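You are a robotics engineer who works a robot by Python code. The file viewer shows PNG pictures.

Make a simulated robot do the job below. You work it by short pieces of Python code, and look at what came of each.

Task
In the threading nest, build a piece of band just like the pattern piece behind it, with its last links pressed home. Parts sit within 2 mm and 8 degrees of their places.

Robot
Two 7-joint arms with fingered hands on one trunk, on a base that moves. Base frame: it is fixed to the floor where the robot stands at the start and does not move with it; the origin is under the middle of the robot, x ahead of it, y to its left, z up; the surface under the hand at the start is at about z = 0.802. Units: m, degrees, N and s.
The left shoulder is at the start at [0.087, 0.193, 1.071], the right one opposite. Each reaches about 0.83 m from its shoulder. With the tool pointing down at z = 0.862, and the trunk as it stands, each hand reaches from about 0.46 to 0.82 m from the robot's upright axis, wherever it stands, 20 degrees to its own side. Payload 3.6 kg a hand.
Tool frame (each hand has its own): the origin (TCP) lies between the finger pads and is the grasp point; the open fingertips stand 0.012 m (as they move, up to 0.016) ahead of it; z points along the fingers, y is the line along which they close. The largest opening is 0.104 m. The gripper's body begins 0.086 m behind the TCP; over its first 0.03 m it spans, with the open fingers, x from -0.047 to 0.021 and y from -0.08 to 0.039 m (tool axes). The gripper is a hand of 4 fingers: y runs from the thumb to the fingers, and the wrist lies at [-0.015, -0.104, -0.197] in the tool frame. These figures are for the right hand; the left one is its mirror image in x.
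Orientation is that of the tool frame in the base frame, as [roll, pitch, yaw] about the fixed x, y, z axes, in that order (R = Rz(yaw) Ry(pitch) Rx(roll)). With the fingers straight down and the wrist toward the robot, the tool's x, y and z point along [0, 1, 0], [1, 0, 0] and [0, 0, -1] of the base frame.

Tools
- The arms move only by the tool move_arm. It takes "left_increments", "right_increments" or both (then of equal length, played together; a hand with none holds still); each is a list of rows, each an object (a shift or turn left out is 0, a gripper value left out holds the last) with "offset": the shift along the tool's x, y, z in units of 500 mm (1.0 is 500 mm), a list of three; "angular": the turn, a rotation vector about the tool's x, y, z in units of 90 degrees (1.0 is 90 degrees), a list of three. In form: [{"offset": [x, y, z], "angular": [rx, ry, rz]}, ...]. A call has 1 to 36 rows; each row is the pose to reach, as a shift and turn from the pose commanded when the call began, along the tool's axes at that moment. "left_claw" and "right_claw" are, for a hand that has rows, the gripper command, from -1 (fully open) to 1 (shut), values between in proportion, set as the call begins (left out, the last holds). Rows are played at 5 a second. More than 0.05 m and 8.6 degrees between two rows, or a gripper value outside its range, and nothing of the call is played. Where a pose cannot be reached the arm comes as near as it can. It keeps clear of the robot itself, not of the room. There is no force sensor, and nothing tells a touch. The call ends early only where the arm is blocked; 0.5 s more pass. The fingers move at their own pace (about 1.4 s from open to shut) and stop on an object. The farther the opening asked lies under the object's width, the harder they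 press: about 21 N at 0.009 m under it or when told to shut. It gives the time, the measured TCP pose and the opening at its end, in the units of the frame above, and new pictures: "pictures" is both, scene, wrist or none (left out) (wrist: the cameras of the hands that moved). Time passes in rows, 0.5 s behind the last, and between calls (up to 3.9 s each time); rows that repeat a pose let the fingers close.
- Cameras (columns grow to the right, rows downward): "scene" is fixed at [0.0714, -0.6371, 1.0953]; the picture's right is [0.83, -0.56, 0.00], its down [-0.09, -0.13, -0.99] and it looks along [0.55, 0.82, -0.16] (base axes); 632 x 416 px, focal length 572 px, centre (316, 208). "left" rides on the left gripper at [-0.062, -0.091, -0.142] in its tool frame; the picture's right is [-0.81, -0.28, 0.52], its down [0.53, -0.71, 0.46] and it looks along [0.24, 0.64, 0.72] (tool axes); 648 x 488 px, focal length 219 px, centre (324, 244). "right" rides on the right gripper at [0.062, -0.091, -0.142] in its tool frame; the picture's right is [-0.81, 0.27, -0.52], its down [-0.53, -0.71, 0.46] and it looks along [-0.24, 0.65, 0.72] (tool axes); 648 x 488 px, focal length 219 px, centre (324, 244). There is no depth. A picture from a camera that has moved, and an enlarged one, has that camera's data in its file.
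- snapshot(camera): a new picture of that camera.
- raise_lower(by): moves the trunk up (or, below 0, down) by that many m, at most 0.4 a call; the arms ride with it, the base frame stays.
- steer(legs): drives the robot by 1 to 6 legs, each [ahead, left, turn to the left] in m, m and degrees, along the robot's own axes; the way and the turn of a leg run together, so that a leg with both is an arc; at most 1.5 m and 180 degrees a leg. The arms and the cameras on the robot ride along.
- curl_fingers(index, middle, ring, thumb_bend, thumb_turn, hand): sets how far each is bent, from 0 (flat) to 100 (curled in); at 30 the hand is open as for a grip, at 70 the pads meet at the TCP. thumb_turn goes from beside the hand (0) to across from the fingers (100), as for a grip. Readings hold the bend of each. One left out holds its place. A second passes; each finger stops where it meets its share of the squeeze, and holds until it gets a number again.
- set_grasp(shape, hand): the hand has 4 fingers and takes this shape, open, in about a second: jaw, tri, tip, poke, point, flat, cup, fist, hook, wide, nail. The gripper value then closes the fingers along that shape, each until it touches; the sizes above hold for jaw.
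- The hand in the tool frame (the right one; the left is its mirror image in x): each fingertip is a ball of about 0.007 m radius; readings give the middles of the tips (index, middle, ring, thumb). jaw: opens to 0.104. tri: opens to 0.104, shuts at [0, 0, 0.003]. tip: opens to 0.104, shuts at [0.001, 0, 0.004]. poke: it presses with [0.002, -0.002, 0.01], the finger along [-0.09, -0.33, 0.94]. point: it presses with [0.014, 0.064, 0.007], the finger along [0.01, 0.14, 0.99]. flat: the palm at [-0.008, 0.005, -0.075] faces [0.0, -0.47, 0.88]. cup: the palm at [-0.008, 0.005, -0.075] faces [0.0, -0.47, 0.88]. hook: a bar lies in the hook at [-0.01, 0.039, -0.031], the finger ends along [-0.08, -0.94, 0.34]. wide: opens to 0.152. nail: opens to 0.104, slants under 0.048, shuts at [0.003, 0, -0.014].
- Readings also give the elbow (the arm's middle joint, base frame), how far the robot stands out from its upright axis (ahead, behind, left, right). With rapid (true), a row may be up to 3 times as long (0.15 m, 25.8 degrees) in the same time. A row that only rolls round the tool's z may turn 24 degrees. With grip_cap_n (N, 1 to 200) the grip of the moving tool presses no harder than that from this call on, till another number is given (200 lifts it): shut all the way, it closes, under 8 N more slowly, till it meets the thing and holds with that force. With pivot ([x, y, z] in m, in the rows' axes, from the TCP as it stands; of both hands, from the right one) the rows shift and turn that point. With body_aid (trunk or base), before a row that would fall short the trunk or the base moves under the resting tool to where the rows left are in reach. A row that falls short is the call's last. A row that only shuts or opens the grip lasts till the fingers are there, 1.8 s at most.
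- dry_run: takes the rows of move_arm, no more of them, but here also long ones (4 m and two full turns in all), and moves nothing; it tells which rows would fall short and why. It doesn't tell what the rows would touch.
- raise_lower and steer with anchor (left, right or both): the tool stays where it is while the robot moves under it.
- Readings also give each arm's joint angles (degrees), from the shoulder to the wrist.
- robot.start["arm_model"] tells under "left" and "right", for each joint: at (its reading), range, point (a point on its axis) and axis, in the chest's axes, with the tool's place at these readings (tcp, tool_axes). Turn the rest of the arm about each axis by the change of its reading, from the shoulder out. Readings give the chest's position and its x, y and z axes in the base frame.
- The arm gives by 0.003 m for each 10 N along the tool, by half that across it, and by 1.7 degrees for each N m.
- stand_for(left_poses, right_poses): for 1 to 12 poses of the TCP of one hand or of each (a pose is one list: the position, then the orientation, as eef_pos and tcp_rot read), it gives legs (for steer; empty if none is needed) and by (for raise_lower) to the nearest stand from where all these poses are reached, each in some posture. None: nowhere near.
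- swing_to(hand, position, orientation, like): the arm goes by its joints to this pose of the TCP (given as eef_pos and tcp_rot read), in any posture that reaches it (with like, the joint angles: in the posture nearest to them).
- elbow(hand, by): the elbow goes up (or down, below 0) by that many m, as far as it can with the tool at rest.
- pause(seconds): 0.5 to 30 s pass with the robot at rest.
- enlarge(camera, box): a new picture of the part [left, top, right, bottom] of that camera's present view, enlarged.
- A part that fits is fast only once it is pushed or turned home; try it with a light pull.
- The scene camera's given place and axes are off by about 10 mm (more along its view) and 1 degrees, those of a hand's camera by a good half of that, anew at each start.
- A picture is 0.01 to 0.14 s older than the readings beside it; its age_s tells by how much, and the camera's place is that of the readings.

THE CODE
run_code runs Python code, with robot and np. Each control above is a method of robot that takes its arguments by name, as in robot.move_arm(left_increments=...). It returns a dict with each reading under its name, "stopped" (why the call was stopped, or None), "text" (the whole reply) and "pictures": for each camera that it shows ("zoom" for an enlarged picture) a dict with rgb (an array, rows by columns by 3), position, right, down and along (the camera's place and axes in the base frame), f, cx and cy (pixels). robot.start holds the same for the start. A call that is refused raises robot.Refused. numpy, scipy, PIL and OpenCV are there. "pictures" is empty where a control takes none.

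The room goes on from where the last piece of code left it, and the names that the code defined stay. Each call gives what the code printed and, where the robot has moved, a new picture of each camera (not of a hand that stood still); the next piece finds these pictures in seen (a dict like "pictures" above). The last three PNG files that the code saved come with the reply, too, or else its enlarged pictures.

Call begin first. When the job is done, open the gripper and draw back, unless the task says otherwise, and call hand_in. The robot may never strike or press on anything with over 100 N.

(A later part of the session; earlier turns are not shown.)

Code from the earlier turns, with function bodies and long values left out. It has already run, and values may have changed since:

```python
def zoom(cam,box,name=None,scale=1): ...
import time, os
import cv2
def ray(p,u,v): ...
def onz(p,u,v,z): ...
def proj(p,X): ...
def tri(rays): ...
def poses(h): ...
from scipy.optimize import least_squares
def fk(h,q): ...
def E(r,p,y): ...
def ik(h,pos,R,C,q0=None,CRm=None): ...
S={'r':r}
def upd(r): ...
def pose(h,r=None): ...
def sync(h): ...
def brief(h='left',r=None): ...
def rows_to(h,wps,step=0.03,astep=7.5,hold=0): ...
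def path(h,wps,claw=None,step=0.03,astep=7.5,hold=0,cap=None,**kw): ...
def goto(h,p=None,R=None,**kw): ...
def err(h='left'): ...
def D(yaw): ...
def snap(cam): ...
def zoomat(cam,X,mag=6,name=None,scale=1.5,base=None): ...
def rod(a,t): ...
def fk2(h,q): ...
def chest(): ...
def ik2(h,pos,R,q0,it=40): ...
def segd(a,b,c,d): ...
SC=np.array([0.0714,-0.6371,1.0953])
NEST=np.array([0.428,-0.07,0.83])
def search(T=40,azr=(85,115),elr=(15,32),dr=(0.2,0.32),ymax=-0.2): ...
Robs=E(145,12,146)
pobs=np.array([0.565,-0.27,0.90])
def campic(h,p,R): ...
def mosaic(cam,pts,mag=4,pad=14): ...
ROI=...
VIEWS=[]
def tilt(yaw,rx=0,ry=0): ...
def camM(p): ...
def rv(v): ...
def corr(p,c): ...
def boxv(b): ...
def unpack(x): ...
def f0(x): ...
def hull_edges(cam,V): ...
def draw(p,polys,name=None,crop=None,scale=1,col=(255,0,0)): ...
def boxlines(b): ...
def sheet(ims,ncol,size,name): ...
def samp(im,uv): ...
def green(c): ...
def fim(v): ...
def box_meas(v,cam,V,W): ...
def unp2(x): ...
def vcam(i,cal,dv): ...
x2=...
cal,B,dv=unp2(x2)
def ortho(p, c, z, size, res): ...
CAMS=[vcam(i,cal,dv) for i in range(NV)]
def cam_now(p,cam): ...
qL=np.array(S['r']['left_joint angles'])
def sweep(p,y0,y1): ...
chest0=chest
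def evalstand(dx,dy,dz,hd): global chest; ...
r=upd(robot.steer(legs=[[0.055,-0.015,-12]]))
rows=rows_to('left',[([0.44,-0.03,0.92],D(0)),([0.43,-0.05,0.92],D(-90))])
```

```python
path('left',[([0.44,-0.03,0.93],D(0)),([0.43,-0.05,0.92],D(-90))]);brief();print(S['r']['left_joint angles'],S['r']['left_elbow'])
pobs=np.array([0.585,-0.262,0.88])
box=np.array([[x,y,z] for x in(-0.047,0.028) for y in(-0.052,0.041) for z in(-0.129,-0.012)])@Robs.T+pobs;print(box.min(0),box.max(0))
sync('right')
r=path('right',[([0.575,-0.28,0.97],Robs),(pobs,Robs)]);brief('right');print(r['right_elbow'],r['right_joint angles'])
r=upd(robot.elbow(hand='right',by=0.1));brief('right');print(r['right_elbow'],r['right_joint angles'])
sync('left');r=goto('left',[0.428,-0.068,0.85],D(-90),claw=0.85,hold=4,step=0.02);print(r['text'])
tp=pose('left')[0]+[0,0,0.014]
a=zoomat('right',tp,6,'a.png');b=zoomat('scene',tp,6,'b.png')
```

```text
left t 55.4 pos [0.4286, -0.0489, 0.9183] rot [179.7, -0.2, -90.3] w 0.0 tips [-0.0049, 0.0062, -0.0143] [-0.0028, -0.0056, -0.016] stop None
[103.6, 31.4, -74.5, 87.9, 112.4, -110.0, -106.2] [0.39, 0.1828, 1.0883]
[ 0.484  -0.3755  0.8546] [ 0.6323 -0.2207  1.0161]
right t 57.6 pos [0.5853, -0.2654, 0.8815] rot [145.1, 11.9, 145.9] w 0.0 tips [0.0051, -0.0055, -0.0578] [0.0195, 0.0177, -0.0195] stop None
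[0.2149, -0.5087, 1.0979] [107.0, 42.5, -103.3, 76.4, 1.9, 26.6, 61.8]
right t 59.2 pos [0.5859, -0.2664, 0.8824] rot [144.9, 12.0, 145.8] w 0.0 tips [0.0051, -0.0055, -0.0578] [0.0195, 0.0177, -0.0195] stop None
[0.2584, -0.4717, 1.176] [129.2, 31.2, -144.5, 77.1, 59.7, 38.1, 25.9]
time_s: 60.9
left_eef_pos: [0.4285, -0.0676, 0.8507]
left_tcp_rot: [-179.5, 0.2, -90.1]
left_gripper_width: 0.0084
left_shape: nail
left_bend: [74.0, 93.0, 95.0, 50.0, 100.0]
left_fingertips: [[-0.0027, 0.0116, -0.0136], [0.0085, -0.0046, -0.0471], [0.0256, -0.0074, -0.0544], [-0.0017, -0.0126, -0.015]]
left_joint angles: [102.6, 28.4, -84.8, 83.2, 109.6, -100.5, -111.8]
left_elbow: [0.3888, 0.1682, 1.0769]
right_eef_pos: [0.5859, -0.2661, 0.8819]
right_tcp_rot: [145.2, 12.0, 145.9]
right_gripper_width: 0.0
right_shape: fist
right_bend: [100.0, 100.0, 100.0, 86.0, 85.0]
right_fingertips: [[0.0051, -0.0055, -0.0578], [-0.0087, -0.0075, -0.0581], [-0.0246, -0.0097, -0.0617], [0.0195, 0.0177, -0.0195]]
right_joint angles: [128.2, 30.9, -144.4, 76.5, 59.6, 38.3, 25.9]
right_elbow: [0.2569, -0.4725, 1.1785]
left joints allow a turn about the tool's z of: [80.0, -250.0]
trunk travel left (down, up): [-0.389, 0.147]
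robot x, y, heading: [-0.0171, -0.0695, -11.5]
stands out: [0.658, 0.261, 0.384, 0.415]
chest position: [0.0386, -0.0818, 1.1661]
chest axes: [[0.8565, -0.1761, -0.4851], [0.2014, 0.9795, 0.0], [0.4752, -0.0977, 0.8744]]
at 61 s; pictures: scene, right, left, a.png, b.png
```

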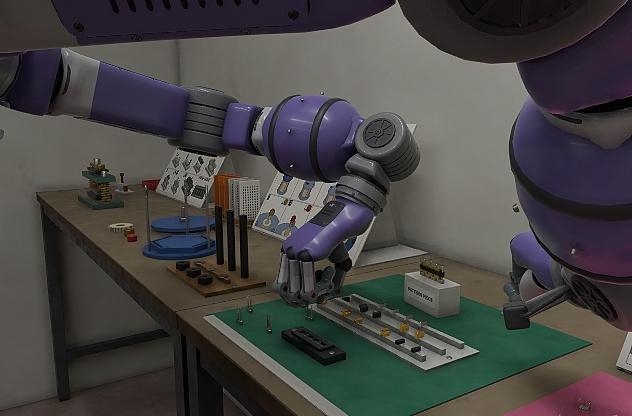

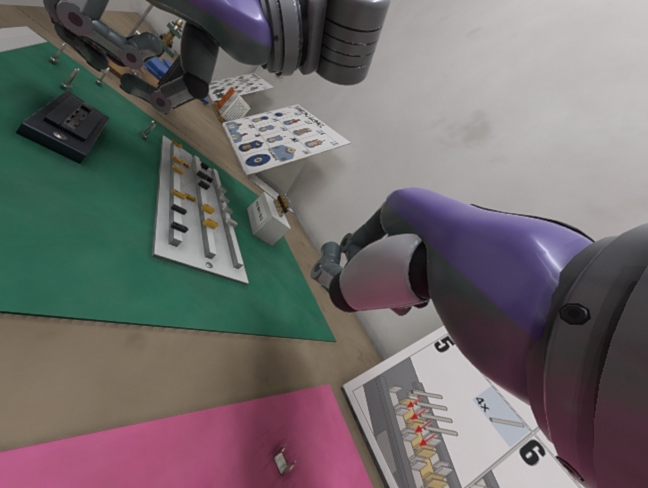

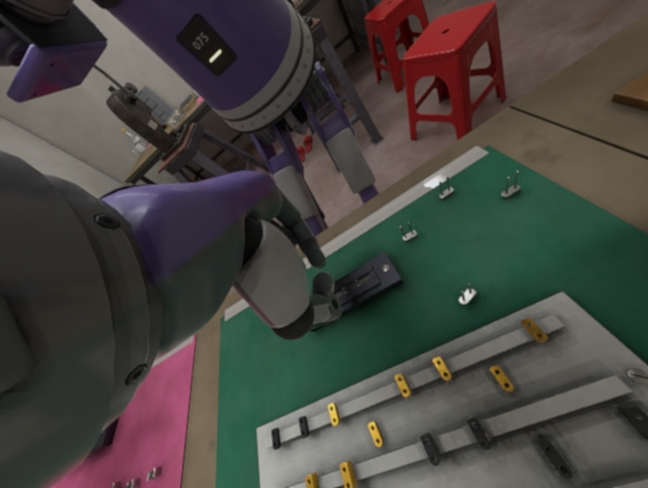

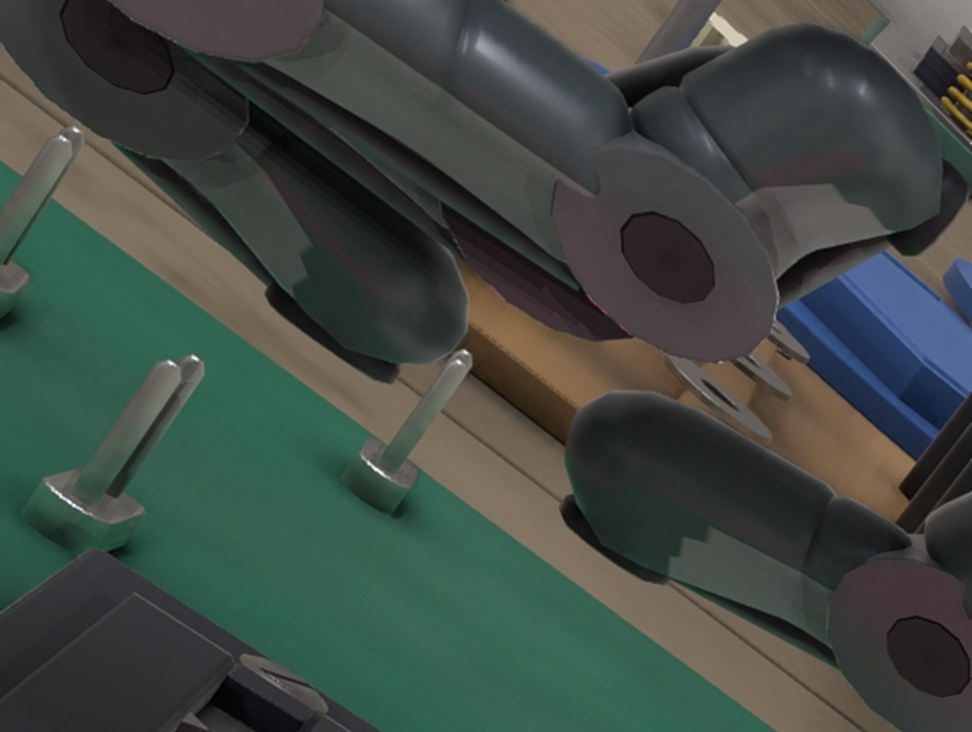

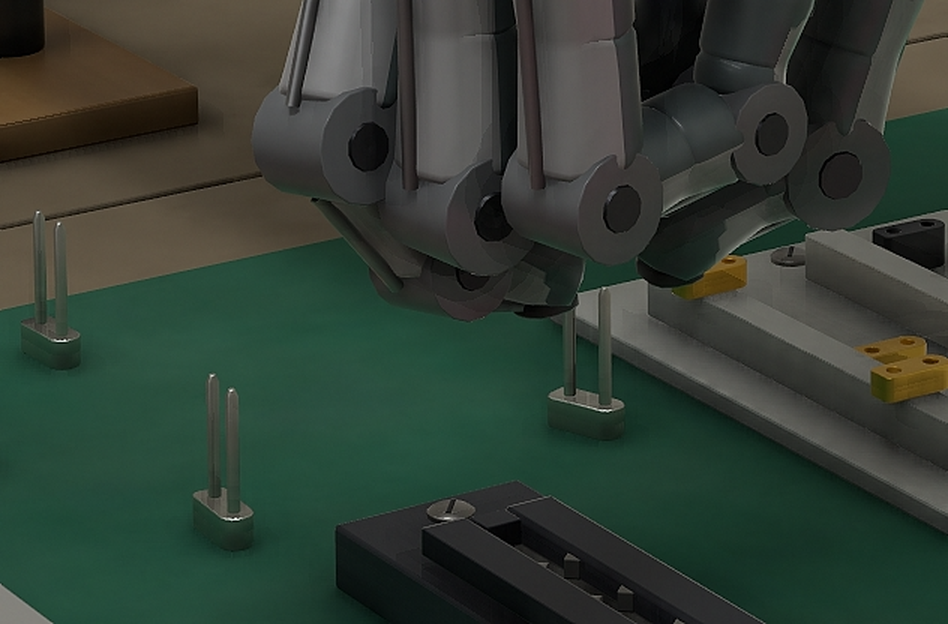

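```python
def pnp(v,cam0,keys='tnp',Ws=(25,12,6,5),prior=(3,3,3,.5,.5,.5)):
    c=np.zeros(6)
    for W in Ws:
        cm=corr(cam0,c);M={k:box_meas(v,cm,boxv(B[k]),W) for k in keys}
        def f(c):
            cm=corr(cam0,c);o=[]
            for k,m in M.items():
                uv=proj(cm,boxv(B[k]));a=uv[m[:,0].astype(int)];b=uv[m[:,1].astype(int)];d=b-a;d/=np.linalg.norm(d,axis=1)[:,None]
                e=m[:,2:4]-a;o.append((d[:,0]*e[:,1]-d[:,1]*e[:,0])*np.where(m[:,4],1,0.4))
            return np.r_[np.concatenate(o),c/np.array(prior)]
        s=least_squares(f,c,loss='soft_l1');c=s.x
    return corr(cam0,c),c,(len(s.fun),np.median(np.abs(s.fun)))
def virt(p,X,res=0.06,size=(600,480),up=(0,0,1)):
    X=np.array(X,float);a=X-p['position'];dist=np.linalg.norm(a);a/=dist
    r_=np.cross(a,up);r_/=np.linalg.norm(r_);d=np.cross(a,r_);f=dist/(res*1e-3);w,h=size
    q=dict(position=p['position'],right=r_,down=d,along=a,f=f,cx=w/2,cy=h/2,cam=p.get('cam'),res=res)
    u,v=np.meshgrid(np.arange(w)+0.5-w/2,np.arange(h)+0.5-h/2)
    G=p['position']+a+u[...,None]*r_/f+v[...,None]*d/f
    q['rgb']=cv2.remap(p['rgb'],(proj(p,G)-0.5).astype(np.float32),None,cv2.INTER_CUBIC)
    return q
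r=goto('left',[0.45,-0.03,0.93],D(-90),hold=2)
REF={}
v=mosaic('right',ROI,mag=6);REF['right'],c,q=pnp(v,cam_now(v,'right'));print(c,q,REF['right']['position'])
REF['scene']=CAMS[2];print(REF['scene']['position'])
v=mosaic('left',ROI,mag=4);LV,c,q=pnp(v,cam_now(v,'left'));print(c,q,LV['position']-cam_now(v,'left')['position'])
# pin tips from scene and V10/V5
tips={1:[(2,367,214),(5,160,1120)],2:[(2,306,279),(5,286,1218)],3:[(2,484,324),(5,437,1037),(10,1382,576)],4:[(2,724,260),(10,996,787)]}
tips2={1:[(2,381,221),(5,180,1108)],2:[(2,322,287),(5,309,1202)],3:[(2,498,333),(5,464,1025),(10,1340,540)],4:[(2,749,265),(10,956,757)]}
PINL={}
for k in tips:
    a,ea=tri([ray(CAMS[i],u,v) for i,u,v in tips[k]]);b,eb=tri([ray(CAMS[i],u,v) for i,u,v in tips2[k]])
    PINL[k]=np.r_[(a+b)[:2]*500,np.degrees(np.arctan2(*(b-a)[1::-1]))];print(k,a*1e3,b*1e3,np.linalg.norm(a-b)*1e3,PINL[k],np.round(np.r_[ea,eb]*1e3,2))
ims=[]
for cam in(REF['right'],REF['scene'],LV):
    for k in PINL: ims.append(virt(cam,[PINL[k][0]/1e3,PINL[k][1]/1e3,0.816],0.08,(300,400))['rgb'])
sheet(ims,4,(300,400),'a.png')
```

```text
[-0.8646 -0.1196  1.4941 -0.017  -0.0186  0.0135] (228, np.float64(0.42755634912079776)) [ 0.4374 -0.3468  0.9332]
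[ 0.0835 -0.6345  1.0953]
[-0.0592  0.4883 -1.4303  0.1138 -0.1045 -0.016 ] (197, np.float64(0.09129037991966982)) [0.0013 0.     0.0008]
1 [419.8269  94.0444 827.3093] [420.1707  86.999  827.4486] 7.055186827323652 [419.9988  90.5217 -87.2058] [0.19 0.19 0.18 0.18]
2 [388.0015  60.7636 827.225 ] [388.9693  54.0415 827.094 ] 6.792675217695947 [388.4854  57.4025 -81.8068] [0.32 0.32 0.26 0.26]
3 [408.1517  11.3519 827.5058] [407.9116   4.2625 827.5766] 7.093815371971965 [408.0316   7.8072 -91.9392] [0.45 0.38 0.23 0.42 0.25 0.21]
4 [474.8452  17.3909 826.8018] [477.4019  10.8426 826.9946] 7.032320233390116 [476.1235  14.1167 -68.6727] [0.58 0.58 0.39 0.39]
at 62 s; pictures: scene, left, a.png
```

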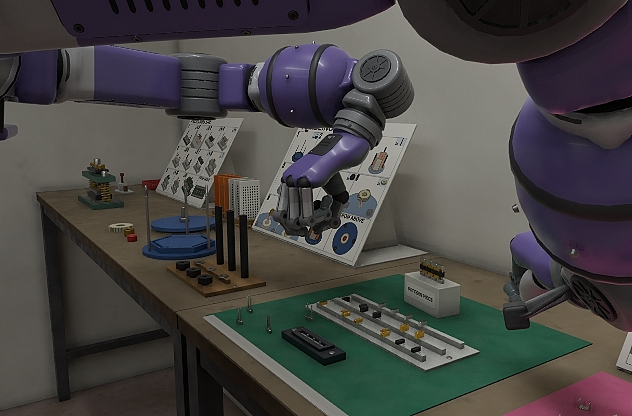

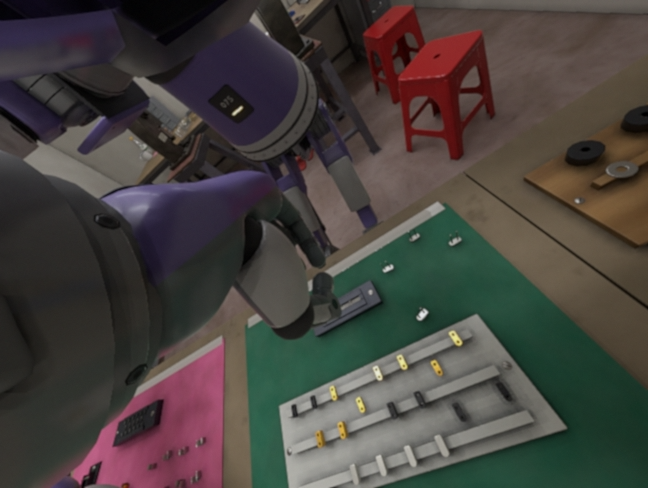

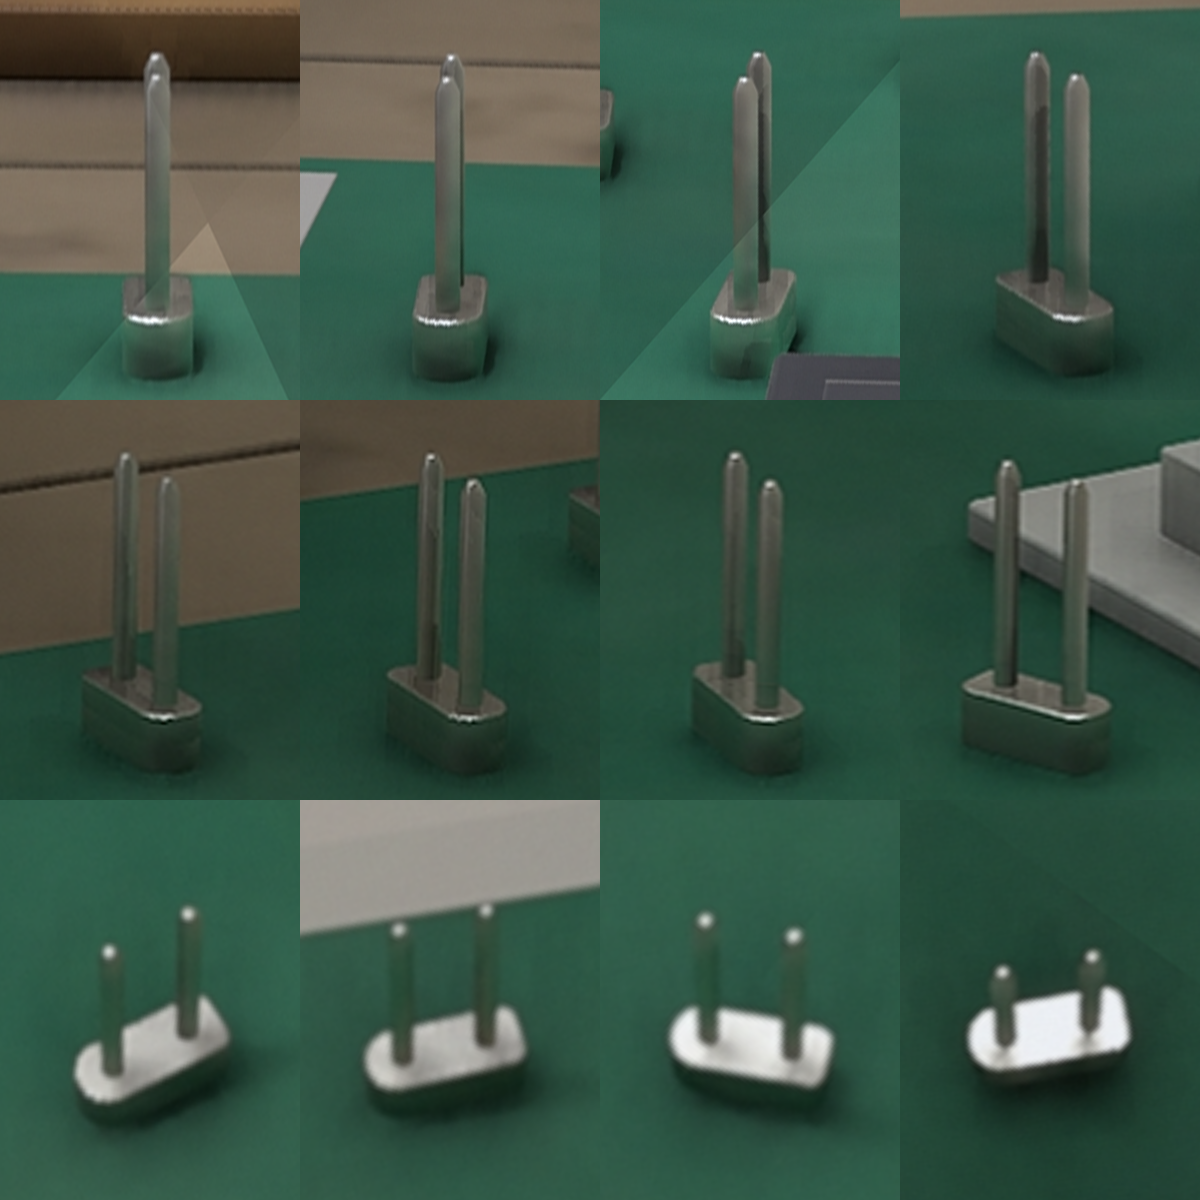

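```python
def outline(L1=6.6,L2=6.6,W=5.4,rc=1.3,n=6):
    r=W/2;o=[]
    for a in np.linspace(-90,90,2*n+1):o.append([L1-r+r*np.cos(np.radians(a)),r*np.sin(np.radians(a))])
    for a in np.linspace(90,180,n//2+1):o.append([-L2+rc+rc*np.cos(np.radians(a)),r-rc+rc*np.sin(np.radians(a))])
    for a in np.linspace(180,270,n//2+1):o.append([-L2+rc+rc*np.cos(np.radians(a)),-r+rc+rc*np.sin(np.radians(a))])
    return np.array(o)
def prism(H,L=13.2,W=5.4,rc=1.3,bv=0.25):
    a=outline(L/2,L/2,W,rc);b=outline(L/2-bv,L/2-bv,W-2*bv,rc-bv)
    return np.vstack([np.c_[o,np.full(len(o),z)] for o,z in((b,H),(a,H-bv),(a,bv),(b,0))])
def place(V,q): # q: x,y,z(bottom centre) mm, yaw, [roll about long axis, pitch about cross axis]
    R=E(q[4] if len(q)>4 else 0,q[5] if len(q)>5 else 0,q[3]);return (V@R.T+np.array(q[:3]))*1e-3
def gold(c): return (c[...,0]-c[...,2])/(c.sum(-1)+15)
def sil_meas(F,cam,V,W,score,lo,hi,sp=3,hw=3.0):
    ed,uv=hull_edges(cam,V);c=uv.mean(0);ed=np.array(ed)
    Ls=np.linalg.norm(uv[ed[:,1]]-uv[ed[:,0]],axis=1);cum=np.r_[0,np.cumsum(Ls)]
    ss=np.arange(sp/2,cum[-1],sp);k=np.searchsorted(cum,ss)-1;t=(ss-cum[k])/Ls[k]
    i,j=ed[k,0],ed[k,1];P_=uv[i]+t[:,None]*(uv[j]-uv[i]);d=(uv[j]-uv[i])/Ls[k][:,None]
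    nr=np.c_[d[:,1],-d[:,0]];nr*=np.sign((nr*(P_-c)).sum(1))[:,None]
    s=np.arange(-W-hw,W+hw+.01,0.5);h=int(hw*2)
    pr=samp(F,P_[:,None]+s[None,:,None]*nr[:,None]);g=score(pr);out=[]
    for m in range(len(t)):
        if np.isnan(g[m]).any():continue
        gg=np.where((g[m,:-2*h]>hi)&(g[m,2*h:]<lo),g[m,h-2:-h-2]-g[m,h+2:len(s)-h+2],0)
        if gg.max()<=0:continue
        a=np.argmax(gg)+h
        ci,co=pr[m,a-h],pr[m,a+h];y=(pr[m,a-h:a+h+1]-ci)@(co-ci)/((co-ci)@(co-ci)+1e-6)
        off=s[a+h]-np.trapezoid(np.clip(y,0,1),dx=0.5)
        out.append((i[m],j[m],t[m],*nr[m],*(P_[m]+off*nr[m])))
    return np.array(out).reshape(-1,7)
def sil_res(cam,V,m):
    uv=proj(cam,V);a=uv[m[:,0].astype(int)];b=uv[m[:,1].astype(int)]
    return ((a+m[:,2:3]*(b-a)-m[:,5:7])*m[:,3:5]).sum(1)
# add new views
for v in (REF['right'],LV):
    VIEWS.append(v)
NV=len(VIEWS);RAW=[True]*13+[False]*2
G0=np.array([[510.8,29.6,0],[510.8,-26.7,0],[510.8,-54.8,0],[510.8,-111,0],[523,1.5,0],[526.5,-83,5],[542.3,-111,0],[542.3,-139,0]])
GZ=[0,0,0,0,1,1,0,0];GH=[0,0,0,0,0,0,1,1]
def unp3(x):
    cal,B=unpack(x[:37]);sh=x[37:43];G=x[43:67].reshape(8,3);dv=x[67:].reshape(NV,6)
    Vs=[place(prism(sh[3+GH[k]],sh[0],sh[1],sh[2]),[G[k,0],G[k,1],B['t'][6] if GZ[k] else sh[5],G[k,2]]) for k in range(8)]
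    cams=[corr(corr(VIEWS[i],cal[VIEWS[i]['cam']]) if RAW[i] else VIEWS[i],dv[i]) for i in range(NV)]
    return cal,B,sh,G,dv,Vs,cams
x3=np.r_[x2[:37],13.2,5.4,1.3,3.6,7,814.5,G0.ravel(),x2[37:],np.zeros(12)];x3[18]=803
dvs=np.array([[.5,.5,.5,.1,.1,.1] if RAW[i] else [3,3,3,.5,.5,.5] for i in range(NV)])
t0=time.time()
for W in(9,5,3):
    cal,B,sh,G,dv,Vs,cams=unp3(x3)
    M={(i,k):box_meas(VIEWS[i],cams[i],boxv(B[k]),max(W,5)) for i in range(NV) for k in B}
    M={k:m[(m[:,4]>0)|(np.abs(m[:,0]-m[:,1])==4)] for k,m in M.items()}
    MG={(i,k):sil_meas(fim(VIEWS[i]),cams[i],Vs[k],W,gold,0.1,0.22,sp=5) for i in range(NV) for k in range(8)}
    def f3(x):
        cal,B,sh,G,dv,Vs,cams=unp3(x);o=[];BV={k:boxv(B[k]) for k in B}
        for (i,k),m in M.items():
            uv=proj(cams[i],BV[k]);a=uv[m[:,0].astype(int)];b=uv[m[:,1].astype(int)];d=b-a;d/=np.linalg.norm(d,axis=1)[:,None]
            e=m[:,2:4]-a;o.append((d[:,0]*e[:,1]-d[:,1]*e[:,0]))
        for (i,k),m in MG.items():o.append(sil_res(cams[i],Vs[k],m)*0.7)
        return np.r_[np.concatenate(o),x[:18]/np.tile([5,5,5,.6,.6,.6],3),(dv/dvs).ravel(),(B['t'][6]-x[18]-4)*5]
    s=least_squares(f3,x3,loss='soft_l1',f_scale=0.7,max_nfev=8);x3=s.x;print(W,len(s.fun),np.median(np.abs(s.fun)),time.time()-t0)
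cal,B,sh,G,dv,Vs,CAMS=unp3(x3);print(cal,B,sh,G,dv,sep='\n')
print([round(float(np.std(np.concatenate([sil_res(CAMS[i],Vs[k],MG[i,k]) for k in range(8)]))),2) for i in range(NV)])
```

```text
9 4781 0.30227626539745245 9.140674829483032
5 4672 0.212868740220511 18.032005548477173
3 4617 0.17228413239961848 26.768100261688232
{'left': array([-3.981 ,  5.506 , -1.2117,  0.2552, -0.1704, -0.0204]), 'right': array([-1.0576, -4.9118,  1.951 , -0.0354, -0.3641, -0.0983]), 'scene': array([ 0.8444,  1.8802, 13.8293, -0.7116, -1.568 ,  0.3845])}
{'t': array([541.8816, -68.1259,  -0.0914,  89.8032, 255.4522, 803.45  , 807.2331]), 'n': array([427.1863, -68.1932,  -0.1228,  31.9364,  99.5674, 803.45  , 812.9149]), 'p': array([653.5249, -44.5712,  -7.4804,  38.7086,  83.5679, 803.45  , 848.0276])}
[ 12.9253   5.3034   1.1533   4.1877   7.3232 815.2456]
[[ 510.2641   29.735     0.2948]
 [ 510.1691  -26.2616   -0.0657]
 [ 510.1175  -54.2793    0.0113]
 [ 510.0316 -110.1759   -0.118 ]
 [ 523.6591    0.0569   -0.3021]
 [ 527.7281 -101.1118   38.8596]
 [ 541.9198 -110.1773   -0.1973]
 [ 541.883  -138.1336   -0.1585]]
[[-0.5781 -0.0003 -0.1919 -0.0359 -0.0569  0.0284]
 [ 0.3114 -0.2037 -0.3995  0.0122 -0.0879  0.048 ]
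 [ 0.3533 -0.266  -0.5924 -0.0123 -0.0151 -0.0037]
 [ 0.1252 -0.2087  0.2622  0.0307  0.0482 -0.0322]
 [-0.2649  0.1791  0.1118 -0.0092 -0.0245  0.0718]
 [ 0.7515  0.4052  0.4575 -0.0261 -0.1417 -0.0095]
 [ 0.0692 -0.5939 -0.3094  0.0052 -0.0966 -0.0303]
 [-0.2693  0.4209 -1.0968 -0.0518  0.1135 -0.0073]
 [-0.3976 -1.1005  0.9001 -0.0273 -0.0129  0.0497]
 [ 0.0343  0.7155  0.7486  0.0772 -0.0036  0.0908]
 [ 0.3639 -1.1178 -1.265   0.1596  0.2007 -0.0996]
 [ 0.0715  0.8563  0.1384 -0.0369  0.0519 -0.0561]
 [-0.7064 -0.1248  0.117   0.0205  0.0663 -0.034 ]
 [-0.4577 -0.9164 -1.299  -0.2041  0.0413  0.1263]
 [ 0.036   0.4306 -0.2804  0.2977 -0.0136  0.0948]]
[0.42, 0.37, 2.27, 0.36, 0.43, 1.15, 0.59, 0.51, 0.62, 0.79, 0.66, 0.88, 0.48, 0.87, 0.79]
at 62 s; pictures: none, as the robot has not moved
```

```python
im=ortho(CAMS[6],(526,-84),811.2,(30,30),0.1);m=gold(im.astype(float))>0.2;m[:50]=0;m[250:]=0;yy,xx=np.nonzero(m);print(526-(yy.mean()-150)*.1,-84-(xx.mean()-150)*.1)
x3[43+15:43+18]=[526-(yy.mean()-150)*.1+0.5,-84-(xx.mean()-150)*.1-0.3,5]
for W in(7,4,2.5):
    cal,B,sh,G,dv,Vs,cams=unp3(x3)
    M={(i,k):box_meas(VIEWS[i],cams[i],boxv(B[k]),max(W,5)) for i in range(NV) for k in B}
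    M={k:m[(m[:,4]>0)|(np.abs(m[:,0]-m[:,1])==4)] for k,m in M.items()}
    MG={(i,k):sil_meas(fim(VIEWS[i]),cams[i],Vs[k],W,gold,0.1,0.22,sp=5 if i!=2 else 2) for i in range(NV) for k in range(8)}
    s=least_squares(f3,x3,loss='cauchy',f_scale=0.7,max_nfev=10);x3=s.x;print(W,len(s.fun),np.median(np.abs(s.fun)))
cal,B,sh,G,dv,Vs,CAMS=unp3(x3);print(cal,B,sh,G,sep='\n')
print([round(float(np.median(np.abs(np.concatenate([sil_res(CAMS[i],Vs[k],MG[i,k]) for k in range(8)])))),2) for i in range(NV)])
def hullpoly(cam,V):
    ed,uv=hull_edges(cam,V);return V[[e[0] for e in ed]+[ed[0][0]]]
ims=[]
for i in(2,13,14):
    for X in([0.51,0.0,0.815],[0.52,-0.11,0.815],[0.427,-0.068,0.813]):
        vv=virt(CAMS[i],X,0.13,(560,380));ims.append(draw(vv,[hullpoly(vv,V) for V in Vs]+sum([boxlines(b) for b in B.values()],[])))
sheet(ims,3,(560,380),'a.png')
```

```text
527.8969176213857 -86.72530005455538
7 5420 0.16198796022330297
4 5445 0.14134934805179705
2.5 5467 0.14282962676691996
{'left': array([-3.3441,  5.0935,  0.0117,  0.14  , -0.2851, -0.2003]), 'right': array([-1.0045, -4.6844,  4.6198,  0.164 , -0.4991, -0.1602]), 'scene': array([-3.6039, -3.021 ,  7.0932, -0.907 , -1.1552,  0.2311])}
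{'t': array([541.9996, -67.6905,   0.176 ,  89.2325, 253.9098, 803.7306, 807.7302]), 'n': array([427.9819, -68.256 ,   0.1296,  31.7103,  98.9818, 803.7306, 813.3389]), 'p': array([652.7733, -43.7676,  -7.2756,  38.2772,  83.0539, 803.7306, 848.4092])}
[ 12.8482   5.2973   1.1482   4.2229   7.2906 815.6748]
[[ 510.1221   29.4562    0.3918]
 [ 510.2702  -26.2041    0.1645]
 [ 510.3531  -54.0435    0.2194]
 [ 510.5147 -109.6197    0.1021]
 [ 524.9215    0.0527   -0.077 ]
 [ 528.662   -86.6622    4.4168]
 [ 542.2301 -109.4762   -0.0871]
 [ 542.3121 -137.273    -0.054 ]]
[0.17, 0.21, 0.21, 0.18, 0.21, 0.36, 0.37, 0.22, 0.19, 0.25, 0.24, 0.27, 0.18, 0.24, 0.29]
at 62 s; pictures: a.png
```

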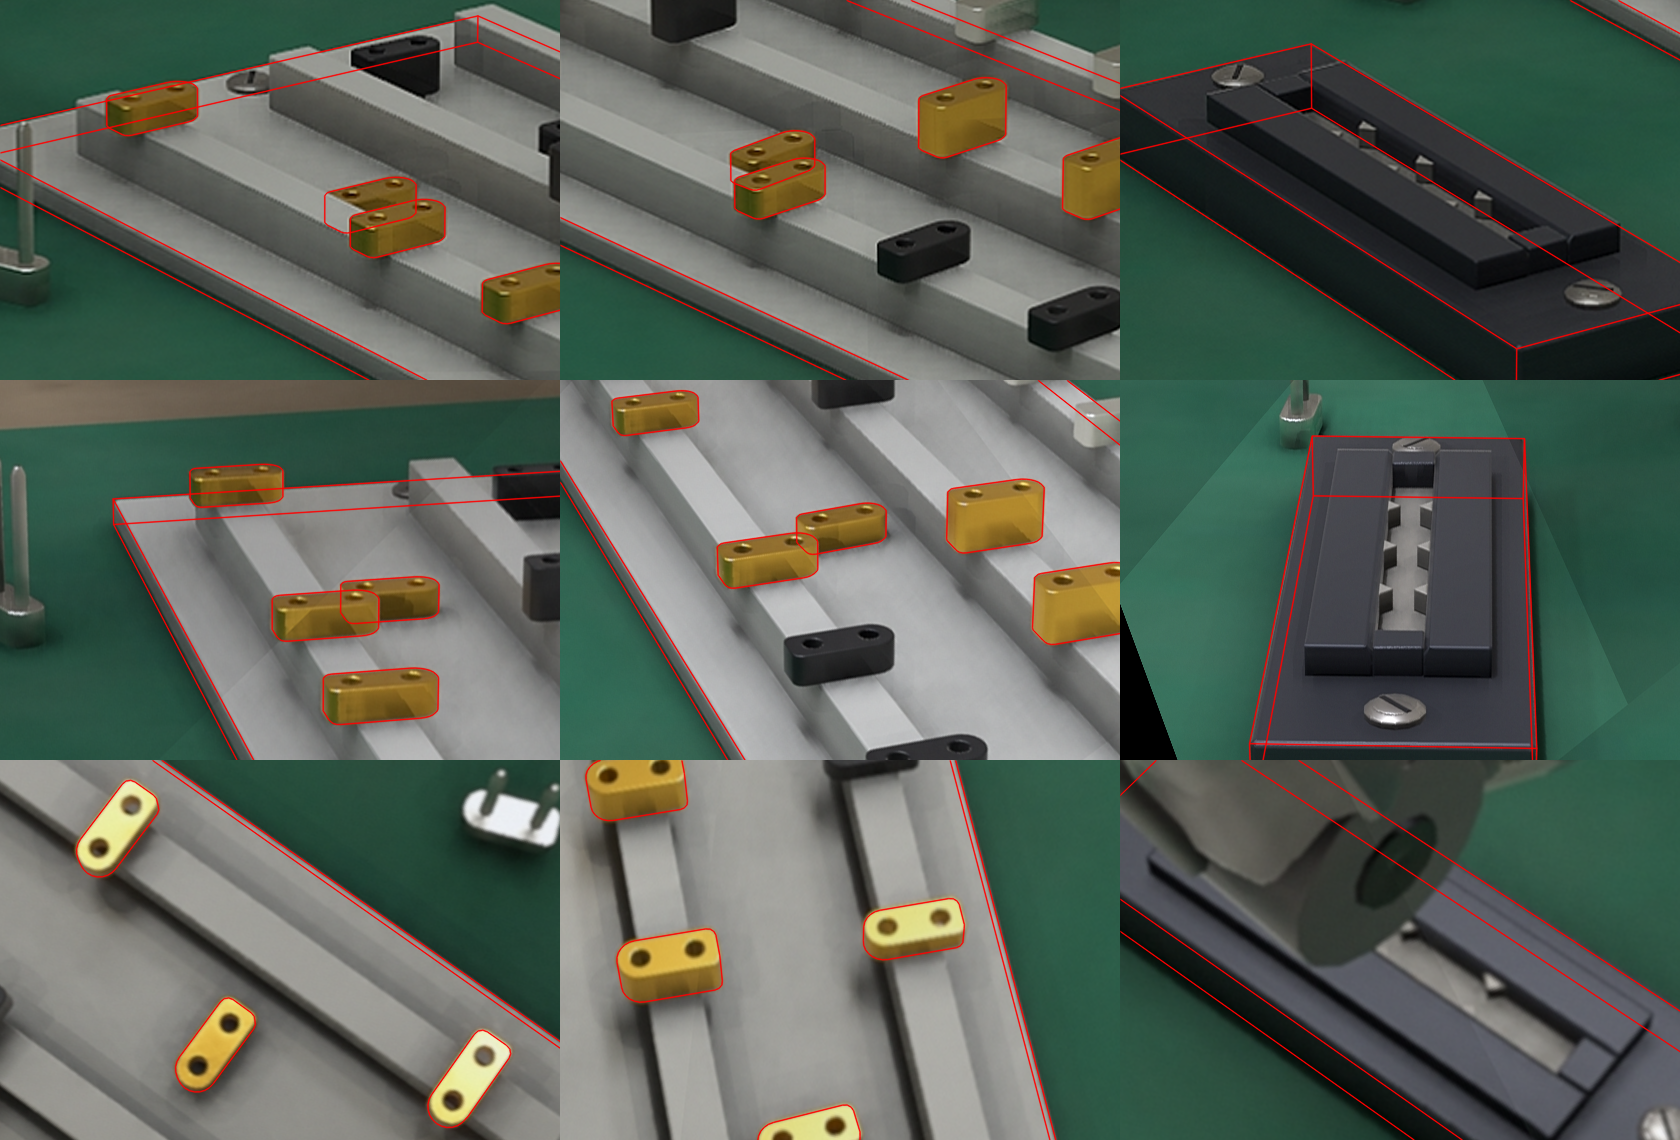

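```python
REF['scene']=CAMS[2];REF['right']=CAMS[13]
ZR=sh[5];ZP=B['t'][6];ZM=B['t'][5]
PG=prism(sh[3],*sh[:3]);PK=prism(sh[4],*sh[:3]);PC=prism(4.6,*sh[:3])
def dark(c): return -np.log(c.mean(-1)+5)
def fit_link(cams,V,q0,free,score,lo,hi,Ws=(10,6,3),sp=3,prior=None):
    q=np.array(q0,float);q0=q.copy();free=list(free)
    for W in Ws:
        ms=[sil_meas(fim(c),c,place(V,q),W,score,lo,hi,sp) for c in cams]
        def f(x):
            qq=q.copy();qq[free]=x;Vw=place(V,qq)
            return np.concatenate([sil_res(c,Vw,m) for c,m in zip(cams,ms)]+[(x-q0[free])/(10 if prior is None else np.array(prior))])
        s=least_squares(f,q[free],loss='cauchy',f_scale=1.0);q[free]=s.x
    return q,[len(m) for m in ms],np.median(np.abs(s.fun))
KL=[]
for q0 in([555.5,37.5,ZP,0],[558,-1.5,ZP,0],[542.1,-26.1,ZR,0],[542.1,-53.9,ZR,0]):
    q,n,e=fit_link([CAMS[i] for i in(0,4,6,7,8,10,11,12,14)],PK,q0,[0,1,3],dark,-4.55,-4.35);KL.append(q);print(q,n,e)
GL=[np.array([G[k,0],G[k,1],ZP if GZ[k] else ZR,G[k,2]]) for k in range(6)]
CL=[np.array([573.9,y,ZR,0.1]) for y in(-26.0,-53.8,-81.6,-109.4)]
for k in tips:
    a,ea=tri([ray(CAMS[i],u,v) for i,u,v in tips[k]]);b,eb=tri([ray(CAMS[i],u,v) for i,u,v in tips2[k]])
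    PINL[k]=np.r_[(a+b)[:2]*500,ZM,np.degrees(np.arctan2(*(b-a)[1::-1]))];print(k,a*1e3,b*1e3,np.linalg.norm(a-b)*1e3,PINL[k],np.round(np.r_[ea,eb]*1e3,2))
HP=24.2;HB=4.6
def linklines(cam,V,q,H):
    o=outline(sh[0]/2,sh[0]/2,sh[1],sh[2]);o=np.vstack([o,o[:1]])
    return [hullpoly(cam,place(V,q)),place(np.c_[o,np.full(len(o),H)],q)]
def pinlines(cam,q):
    a=np.linspace(0,2*np.pi,16,endpoint=False);o=[]
    for s_ in(-3.475,3.475):
        V=np.vstack([np.c_[s_+r_*np.cos(a),r_*np.sin(a),np.full(16,z)] for r_,z in((0.95,HB),(0.95,HP-1.5),(0.4,HP))]);o.append(hullpoly(cam,place(V,q)))
    return o
ims=[]
for cam in(REF['right'],REF['scene'],CAMS[14]):
    for k in PINL:
        vv=virt(cam,[PINL[k][0]/1e3,PINL[k][1]/1e3,0.816],0.08,(260,400));ims.append(draw(vv,linklines(vv,PC,PINL[k],HB)+pinlines(vv,PINL[k])))
    for q,V,H in((CL[0],PC,4.6),(CL[3],PC,4.6)):
        vv=virt(cam,place(np.array([0,0,2]),q),0.08,(260,400));ims.append(draw(vv,linklines(vv,V,q,H)))
sheet(ims,6,(260,400),'a.png')
```

```text
[556.4565  38.0027 807.7302  -2.2794] [34, 37, 46, 5, 46, 47, 43, 24, 0] 0.31970956816347235
[558.9525  -1.5927 807.7302   0.2452] [32, 32, 48, 34, 44, 39, 38, 19, 36] 0.2637533884596238
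[542.0181 -26.0655 815.6748   0.0028] [33, 33, 48, 37, 44, 40, 38, 27, 38] 0.24165335101501664
[542.0912 -53.8604 815.6748  -0.1295] [39, 34, 51, 39, 43, 44, 38, 35, 41] 0.20365255633636725
1 [419.8762  92.6328 827.9456] [420.1988  85.6503 828.0935] 6.991493342339036 [420.0375  89.1416 803.7306 -87.3546] [0.15 0.15 0.13 0.13]
2 [388.0293  59.8841 827.5942] [388.9767  53.211  827.479 ] 6.740938224654346 [388.503   56.5476 803.7306 -81.919 ] [0.24 0.24 0.16 0.16]
3 [408.0897  11.0222 827.9531] [407.8353   3.9778 828.0341] 7.049479046863243 [407.9625   7.5    803.7306 -92.0684] [0.34 0.12 0.26 0.27 0.04 0.29]
4 [474.9909  16.995  827.8005] [477.5362  10.4946 828.0086] 6.984092976222841 [476.2636  13.7448 803.7306 -68.6169] [0.01 0.01 0.18 0.18]
at 62 s; pictures: a.png
```

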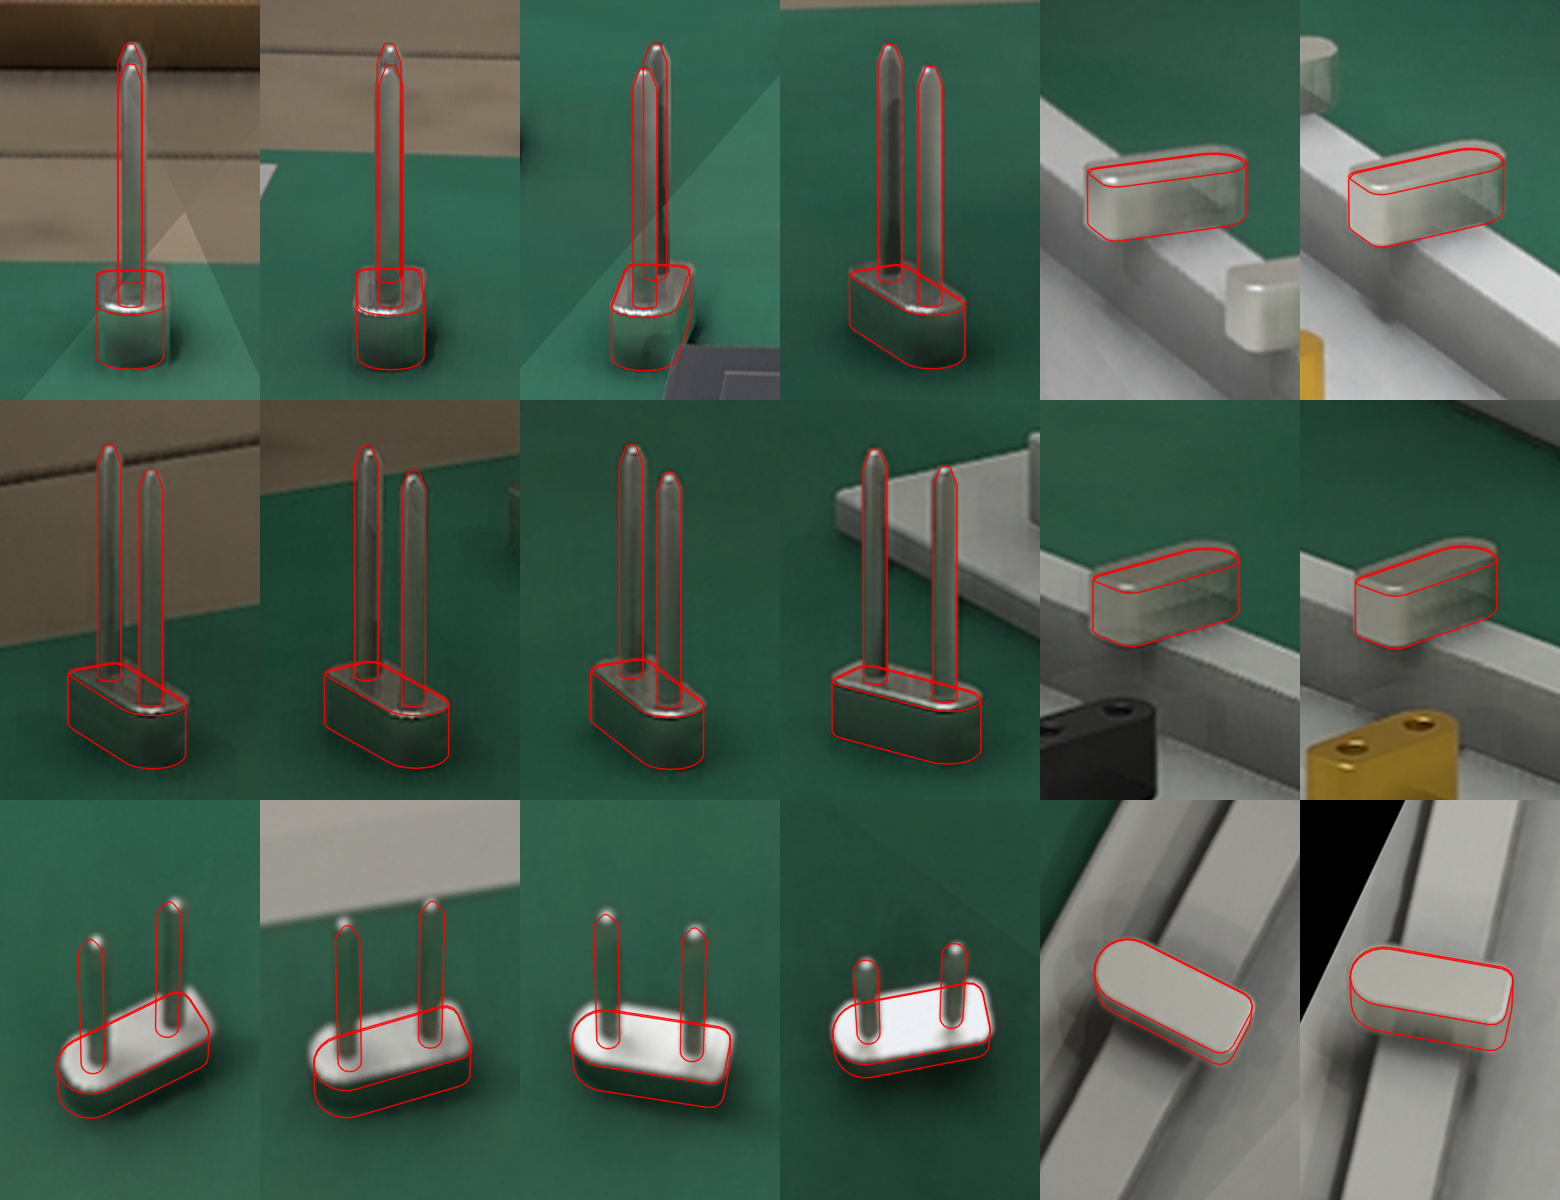

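```python
HB=5.0;HC=5.1;HP=24.3;PC=prism(HC,*sh[:3]);PB=prism(HB,*sh[:3]);HG=sh[3];HK=sh[4]
PINL[1][:2]+=[0.3,0.25];PINL[3][0]+=0.1
def gray(im): return cv2.GaussianBlur(np.log(im.astype(np.float32).mean(-1)+8),(0,0),0.8)
def regist(z,ref,X,anch=None):
    # z has ref's pose; returns pixel shift of z against ref
    H,W=z['rgb'].shape[:2]
    u,v=np.meshgrid(np.arange(W)+0.5,np.arange(H)+0.5)
    m=np.stack([(u-z['cx'])/z['f']*ref['f']+ref['cx']-0.5,(v-z['cy'])/z['f']*ref['f']+ref['cy']-0.5],-1).astype(np.float32)
    a=gray(cv2.remap(ref['rgb'],m,None,cv2.INTER_CUBIC,borderMode=cv2.BORDER_REPLICATE));b=gray(z['rgb'])
    h,sr=13,22;o=[]
    for p in proj(z,ANCH*1e-3):
        x,y=int(p[0]),int(p[1])
        if x<h+3 or y<h+3 or x>W-h-4 or y>H-h-4:continue
        l,t=max(0,x-h-sr),max(0,y-h-sr)
        T=a[y-h:y+h+1,x-h:x+h+1]
        if T.std()<0.04:continue
        c=cv2.matchTemplate(b[t:y+h+sr+1,l:x+h+sr+1],T,cv2.TM_CCOEFF_NORMED);j,i=np.unravel_index(c.argmax(),c.shape)
        if c.max()<0.85 or i in(0,c.shape[1]-1) or j in(0,c.shape[0]-1):continue
        g=np.array([c[j,i+1]-c[j,i-1],c[j+1,i]-c[j-1,i]])/2
        hxy=(c[j+1,i+1]+c[j-1,i-1]-c[j+1,i-1]-c[j-1,i+1])/4
        Hs=-np.array([[c[j,i+1]+c[j,i-1]-2*c[j,i],hxy],[hxy,c[j+1,i]+c[j-1,i]-2*c[j,i]]])
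        if np.linalg.eigvalsh(Hs)[0]<0.002:continue
        d=np.clip(np.linalg.solve(Hs,g),-1,1)
        o.append([l+i+h-x+d[0],t+j+h-y+d[1]])
    o=np.array(o).reshape(-1,2)
    if len(o)==0:return None,0,0
    med=o[np.argmax((np.linalg.norm(o[:,None]-o[None],axis=2)<1.5).sum(1))];k=np.linalg.norm(o-med,axis=1)<1.5
    return o[k].mean(0),int(k.sum()),len(o)
nb=boxv(B['n'])*1e3;tb=boxv(B['t'])*1e3
ANCH=np.array(list(nb[:4])+list(tb[:4])+[[428,-68.3+s*y,z] for s in(-1,1) for y,z in((41.5,814.5),)]+[[428+a*x,-68.3+s*33,817.3] for s in(-1,1) for a in(-1,1) for x in(3.3,11)]
   +[[428+a*11,-68.3+s*33,813.3] for s in(-1,1) for a in(-1,1)]
   +[[x+a*3.5,y,z] for x in(510.3,542.1,573.9) for a in(-1,1) for y in(43.5,-179) for z in(ZR,ZP)]
   +[list(place(np.array([s*5.5,0,z]),q)*1e3) for q in GL+KL+CL+[[542.2,-109.5,ZR,0],[542.3,-137.3,ZR,0],[510.6,-137.4,ZR,0]] for s in(-1,1) for z in(0,4.5)]
   +[list(place(np.array([s*3.5,0,z]),q)*1e3) for q in PINL.values() for s in(-1,1) for z in(5,24)])
SHIFT={'right':np.zeros(2),'scene':np.zeros(2)};REG={}
def look(cam,X,mag=6):
    X=np.array(X,float)*1e-3
    if cam=='left':
        z=zoomat('left',X-DL*1e-3,mag,base=cam_now(snap('left'),'left'));z=cam_now(z,'left');z['position']=z['position']+DL*1e-3;return z
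    ref=REF[cam];H,W=(488,648) if cam=='right' else (416,632)
    u,v=(proj(ref,X)-[ref['cx'],ref['cy']])/6+[W/2,H/2]+SHIFT[cam]
    w,h=int(np.ceil(W/mag)),int(np.ceil(H/mag));l=int(np.clip(round(u-w/2),0,W-w));t=int(np.clip(round(v-h/2),0,H-h))
    z=dict(zoom(cam,[l,t,l+w,t+h]));z['cam']=cam
    for k in('position','right','down','along'):z[k]=ref[k]
    m=z['f']/ref['f']*6;z['cx']+=SHIFT[cam][0]*m;z['cy']+=SHIFT[cam][1]*m
    if cam=='right':
        d,n,N=regist(z,ref,X);REG[cam]=(d,n,N)
        if n>=2:z['cx']+=d[0];z['cy']+=d[1];SHIFT[cam]=SHIFT[cam]+d/m
    return z
DL=np.zeros(3)
zr=look('right',[428,-68,820]);print(REG,SHIFT)
zs=look('scene',[428,-68,820]);print(regist(zs,REF['scene'],None))
NX,NY,NYAW=428.0,-68.3,0.13
def nestlines(zt=817.3,zf=813.3,w=5.95,l=56.6):
    q=[NX,NY,0,NYAW];o=[place(np.array([[-w/2,-l/2,zt],[w/2,-l/2,zt],[w/2,l/2,zt],[-w/2,l/2,zt],[-w/2,-l/2,zt]]),q)]
    o.append(place(np.array([[-11,-33.1,zt],[11,-33.1,zt],[11,33.1,zt],[-11,33.1,zt],[-11,-33.1,zt]]),q))
    for y in(-13.9,0,13.9):
        for s in(-1,1):o.append(place(np.array([[s*w/2,y-1.6,zt],[s*(w/2-1.7),y,zt],[s*(w/2-1.7),y,zf],[s*(w/2-1.7),y,zt],[s*w/2,y+1.6,zt]]),q))
    return o
ims=[]
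for z in(zr,zs,CAMS[7],CAMS[10]):
    vv=virt(z,[0.428,-0.068,0.816],0.07 if z is not zr else 0.05,(850,560));ims.append(draw(vv,nestlines()))
sheet(ims,2,(850,560),'a.png')
```

```text
{'right': (array([ 0.0008, -0.0481]), 19, 20)} {'right': array([ 0.0001, -0.0081]), 'scene': array([0., 0.])}
(array([-0.1031,  0.2158]), 40, 41)
at 62 s; pictures: a.png
```

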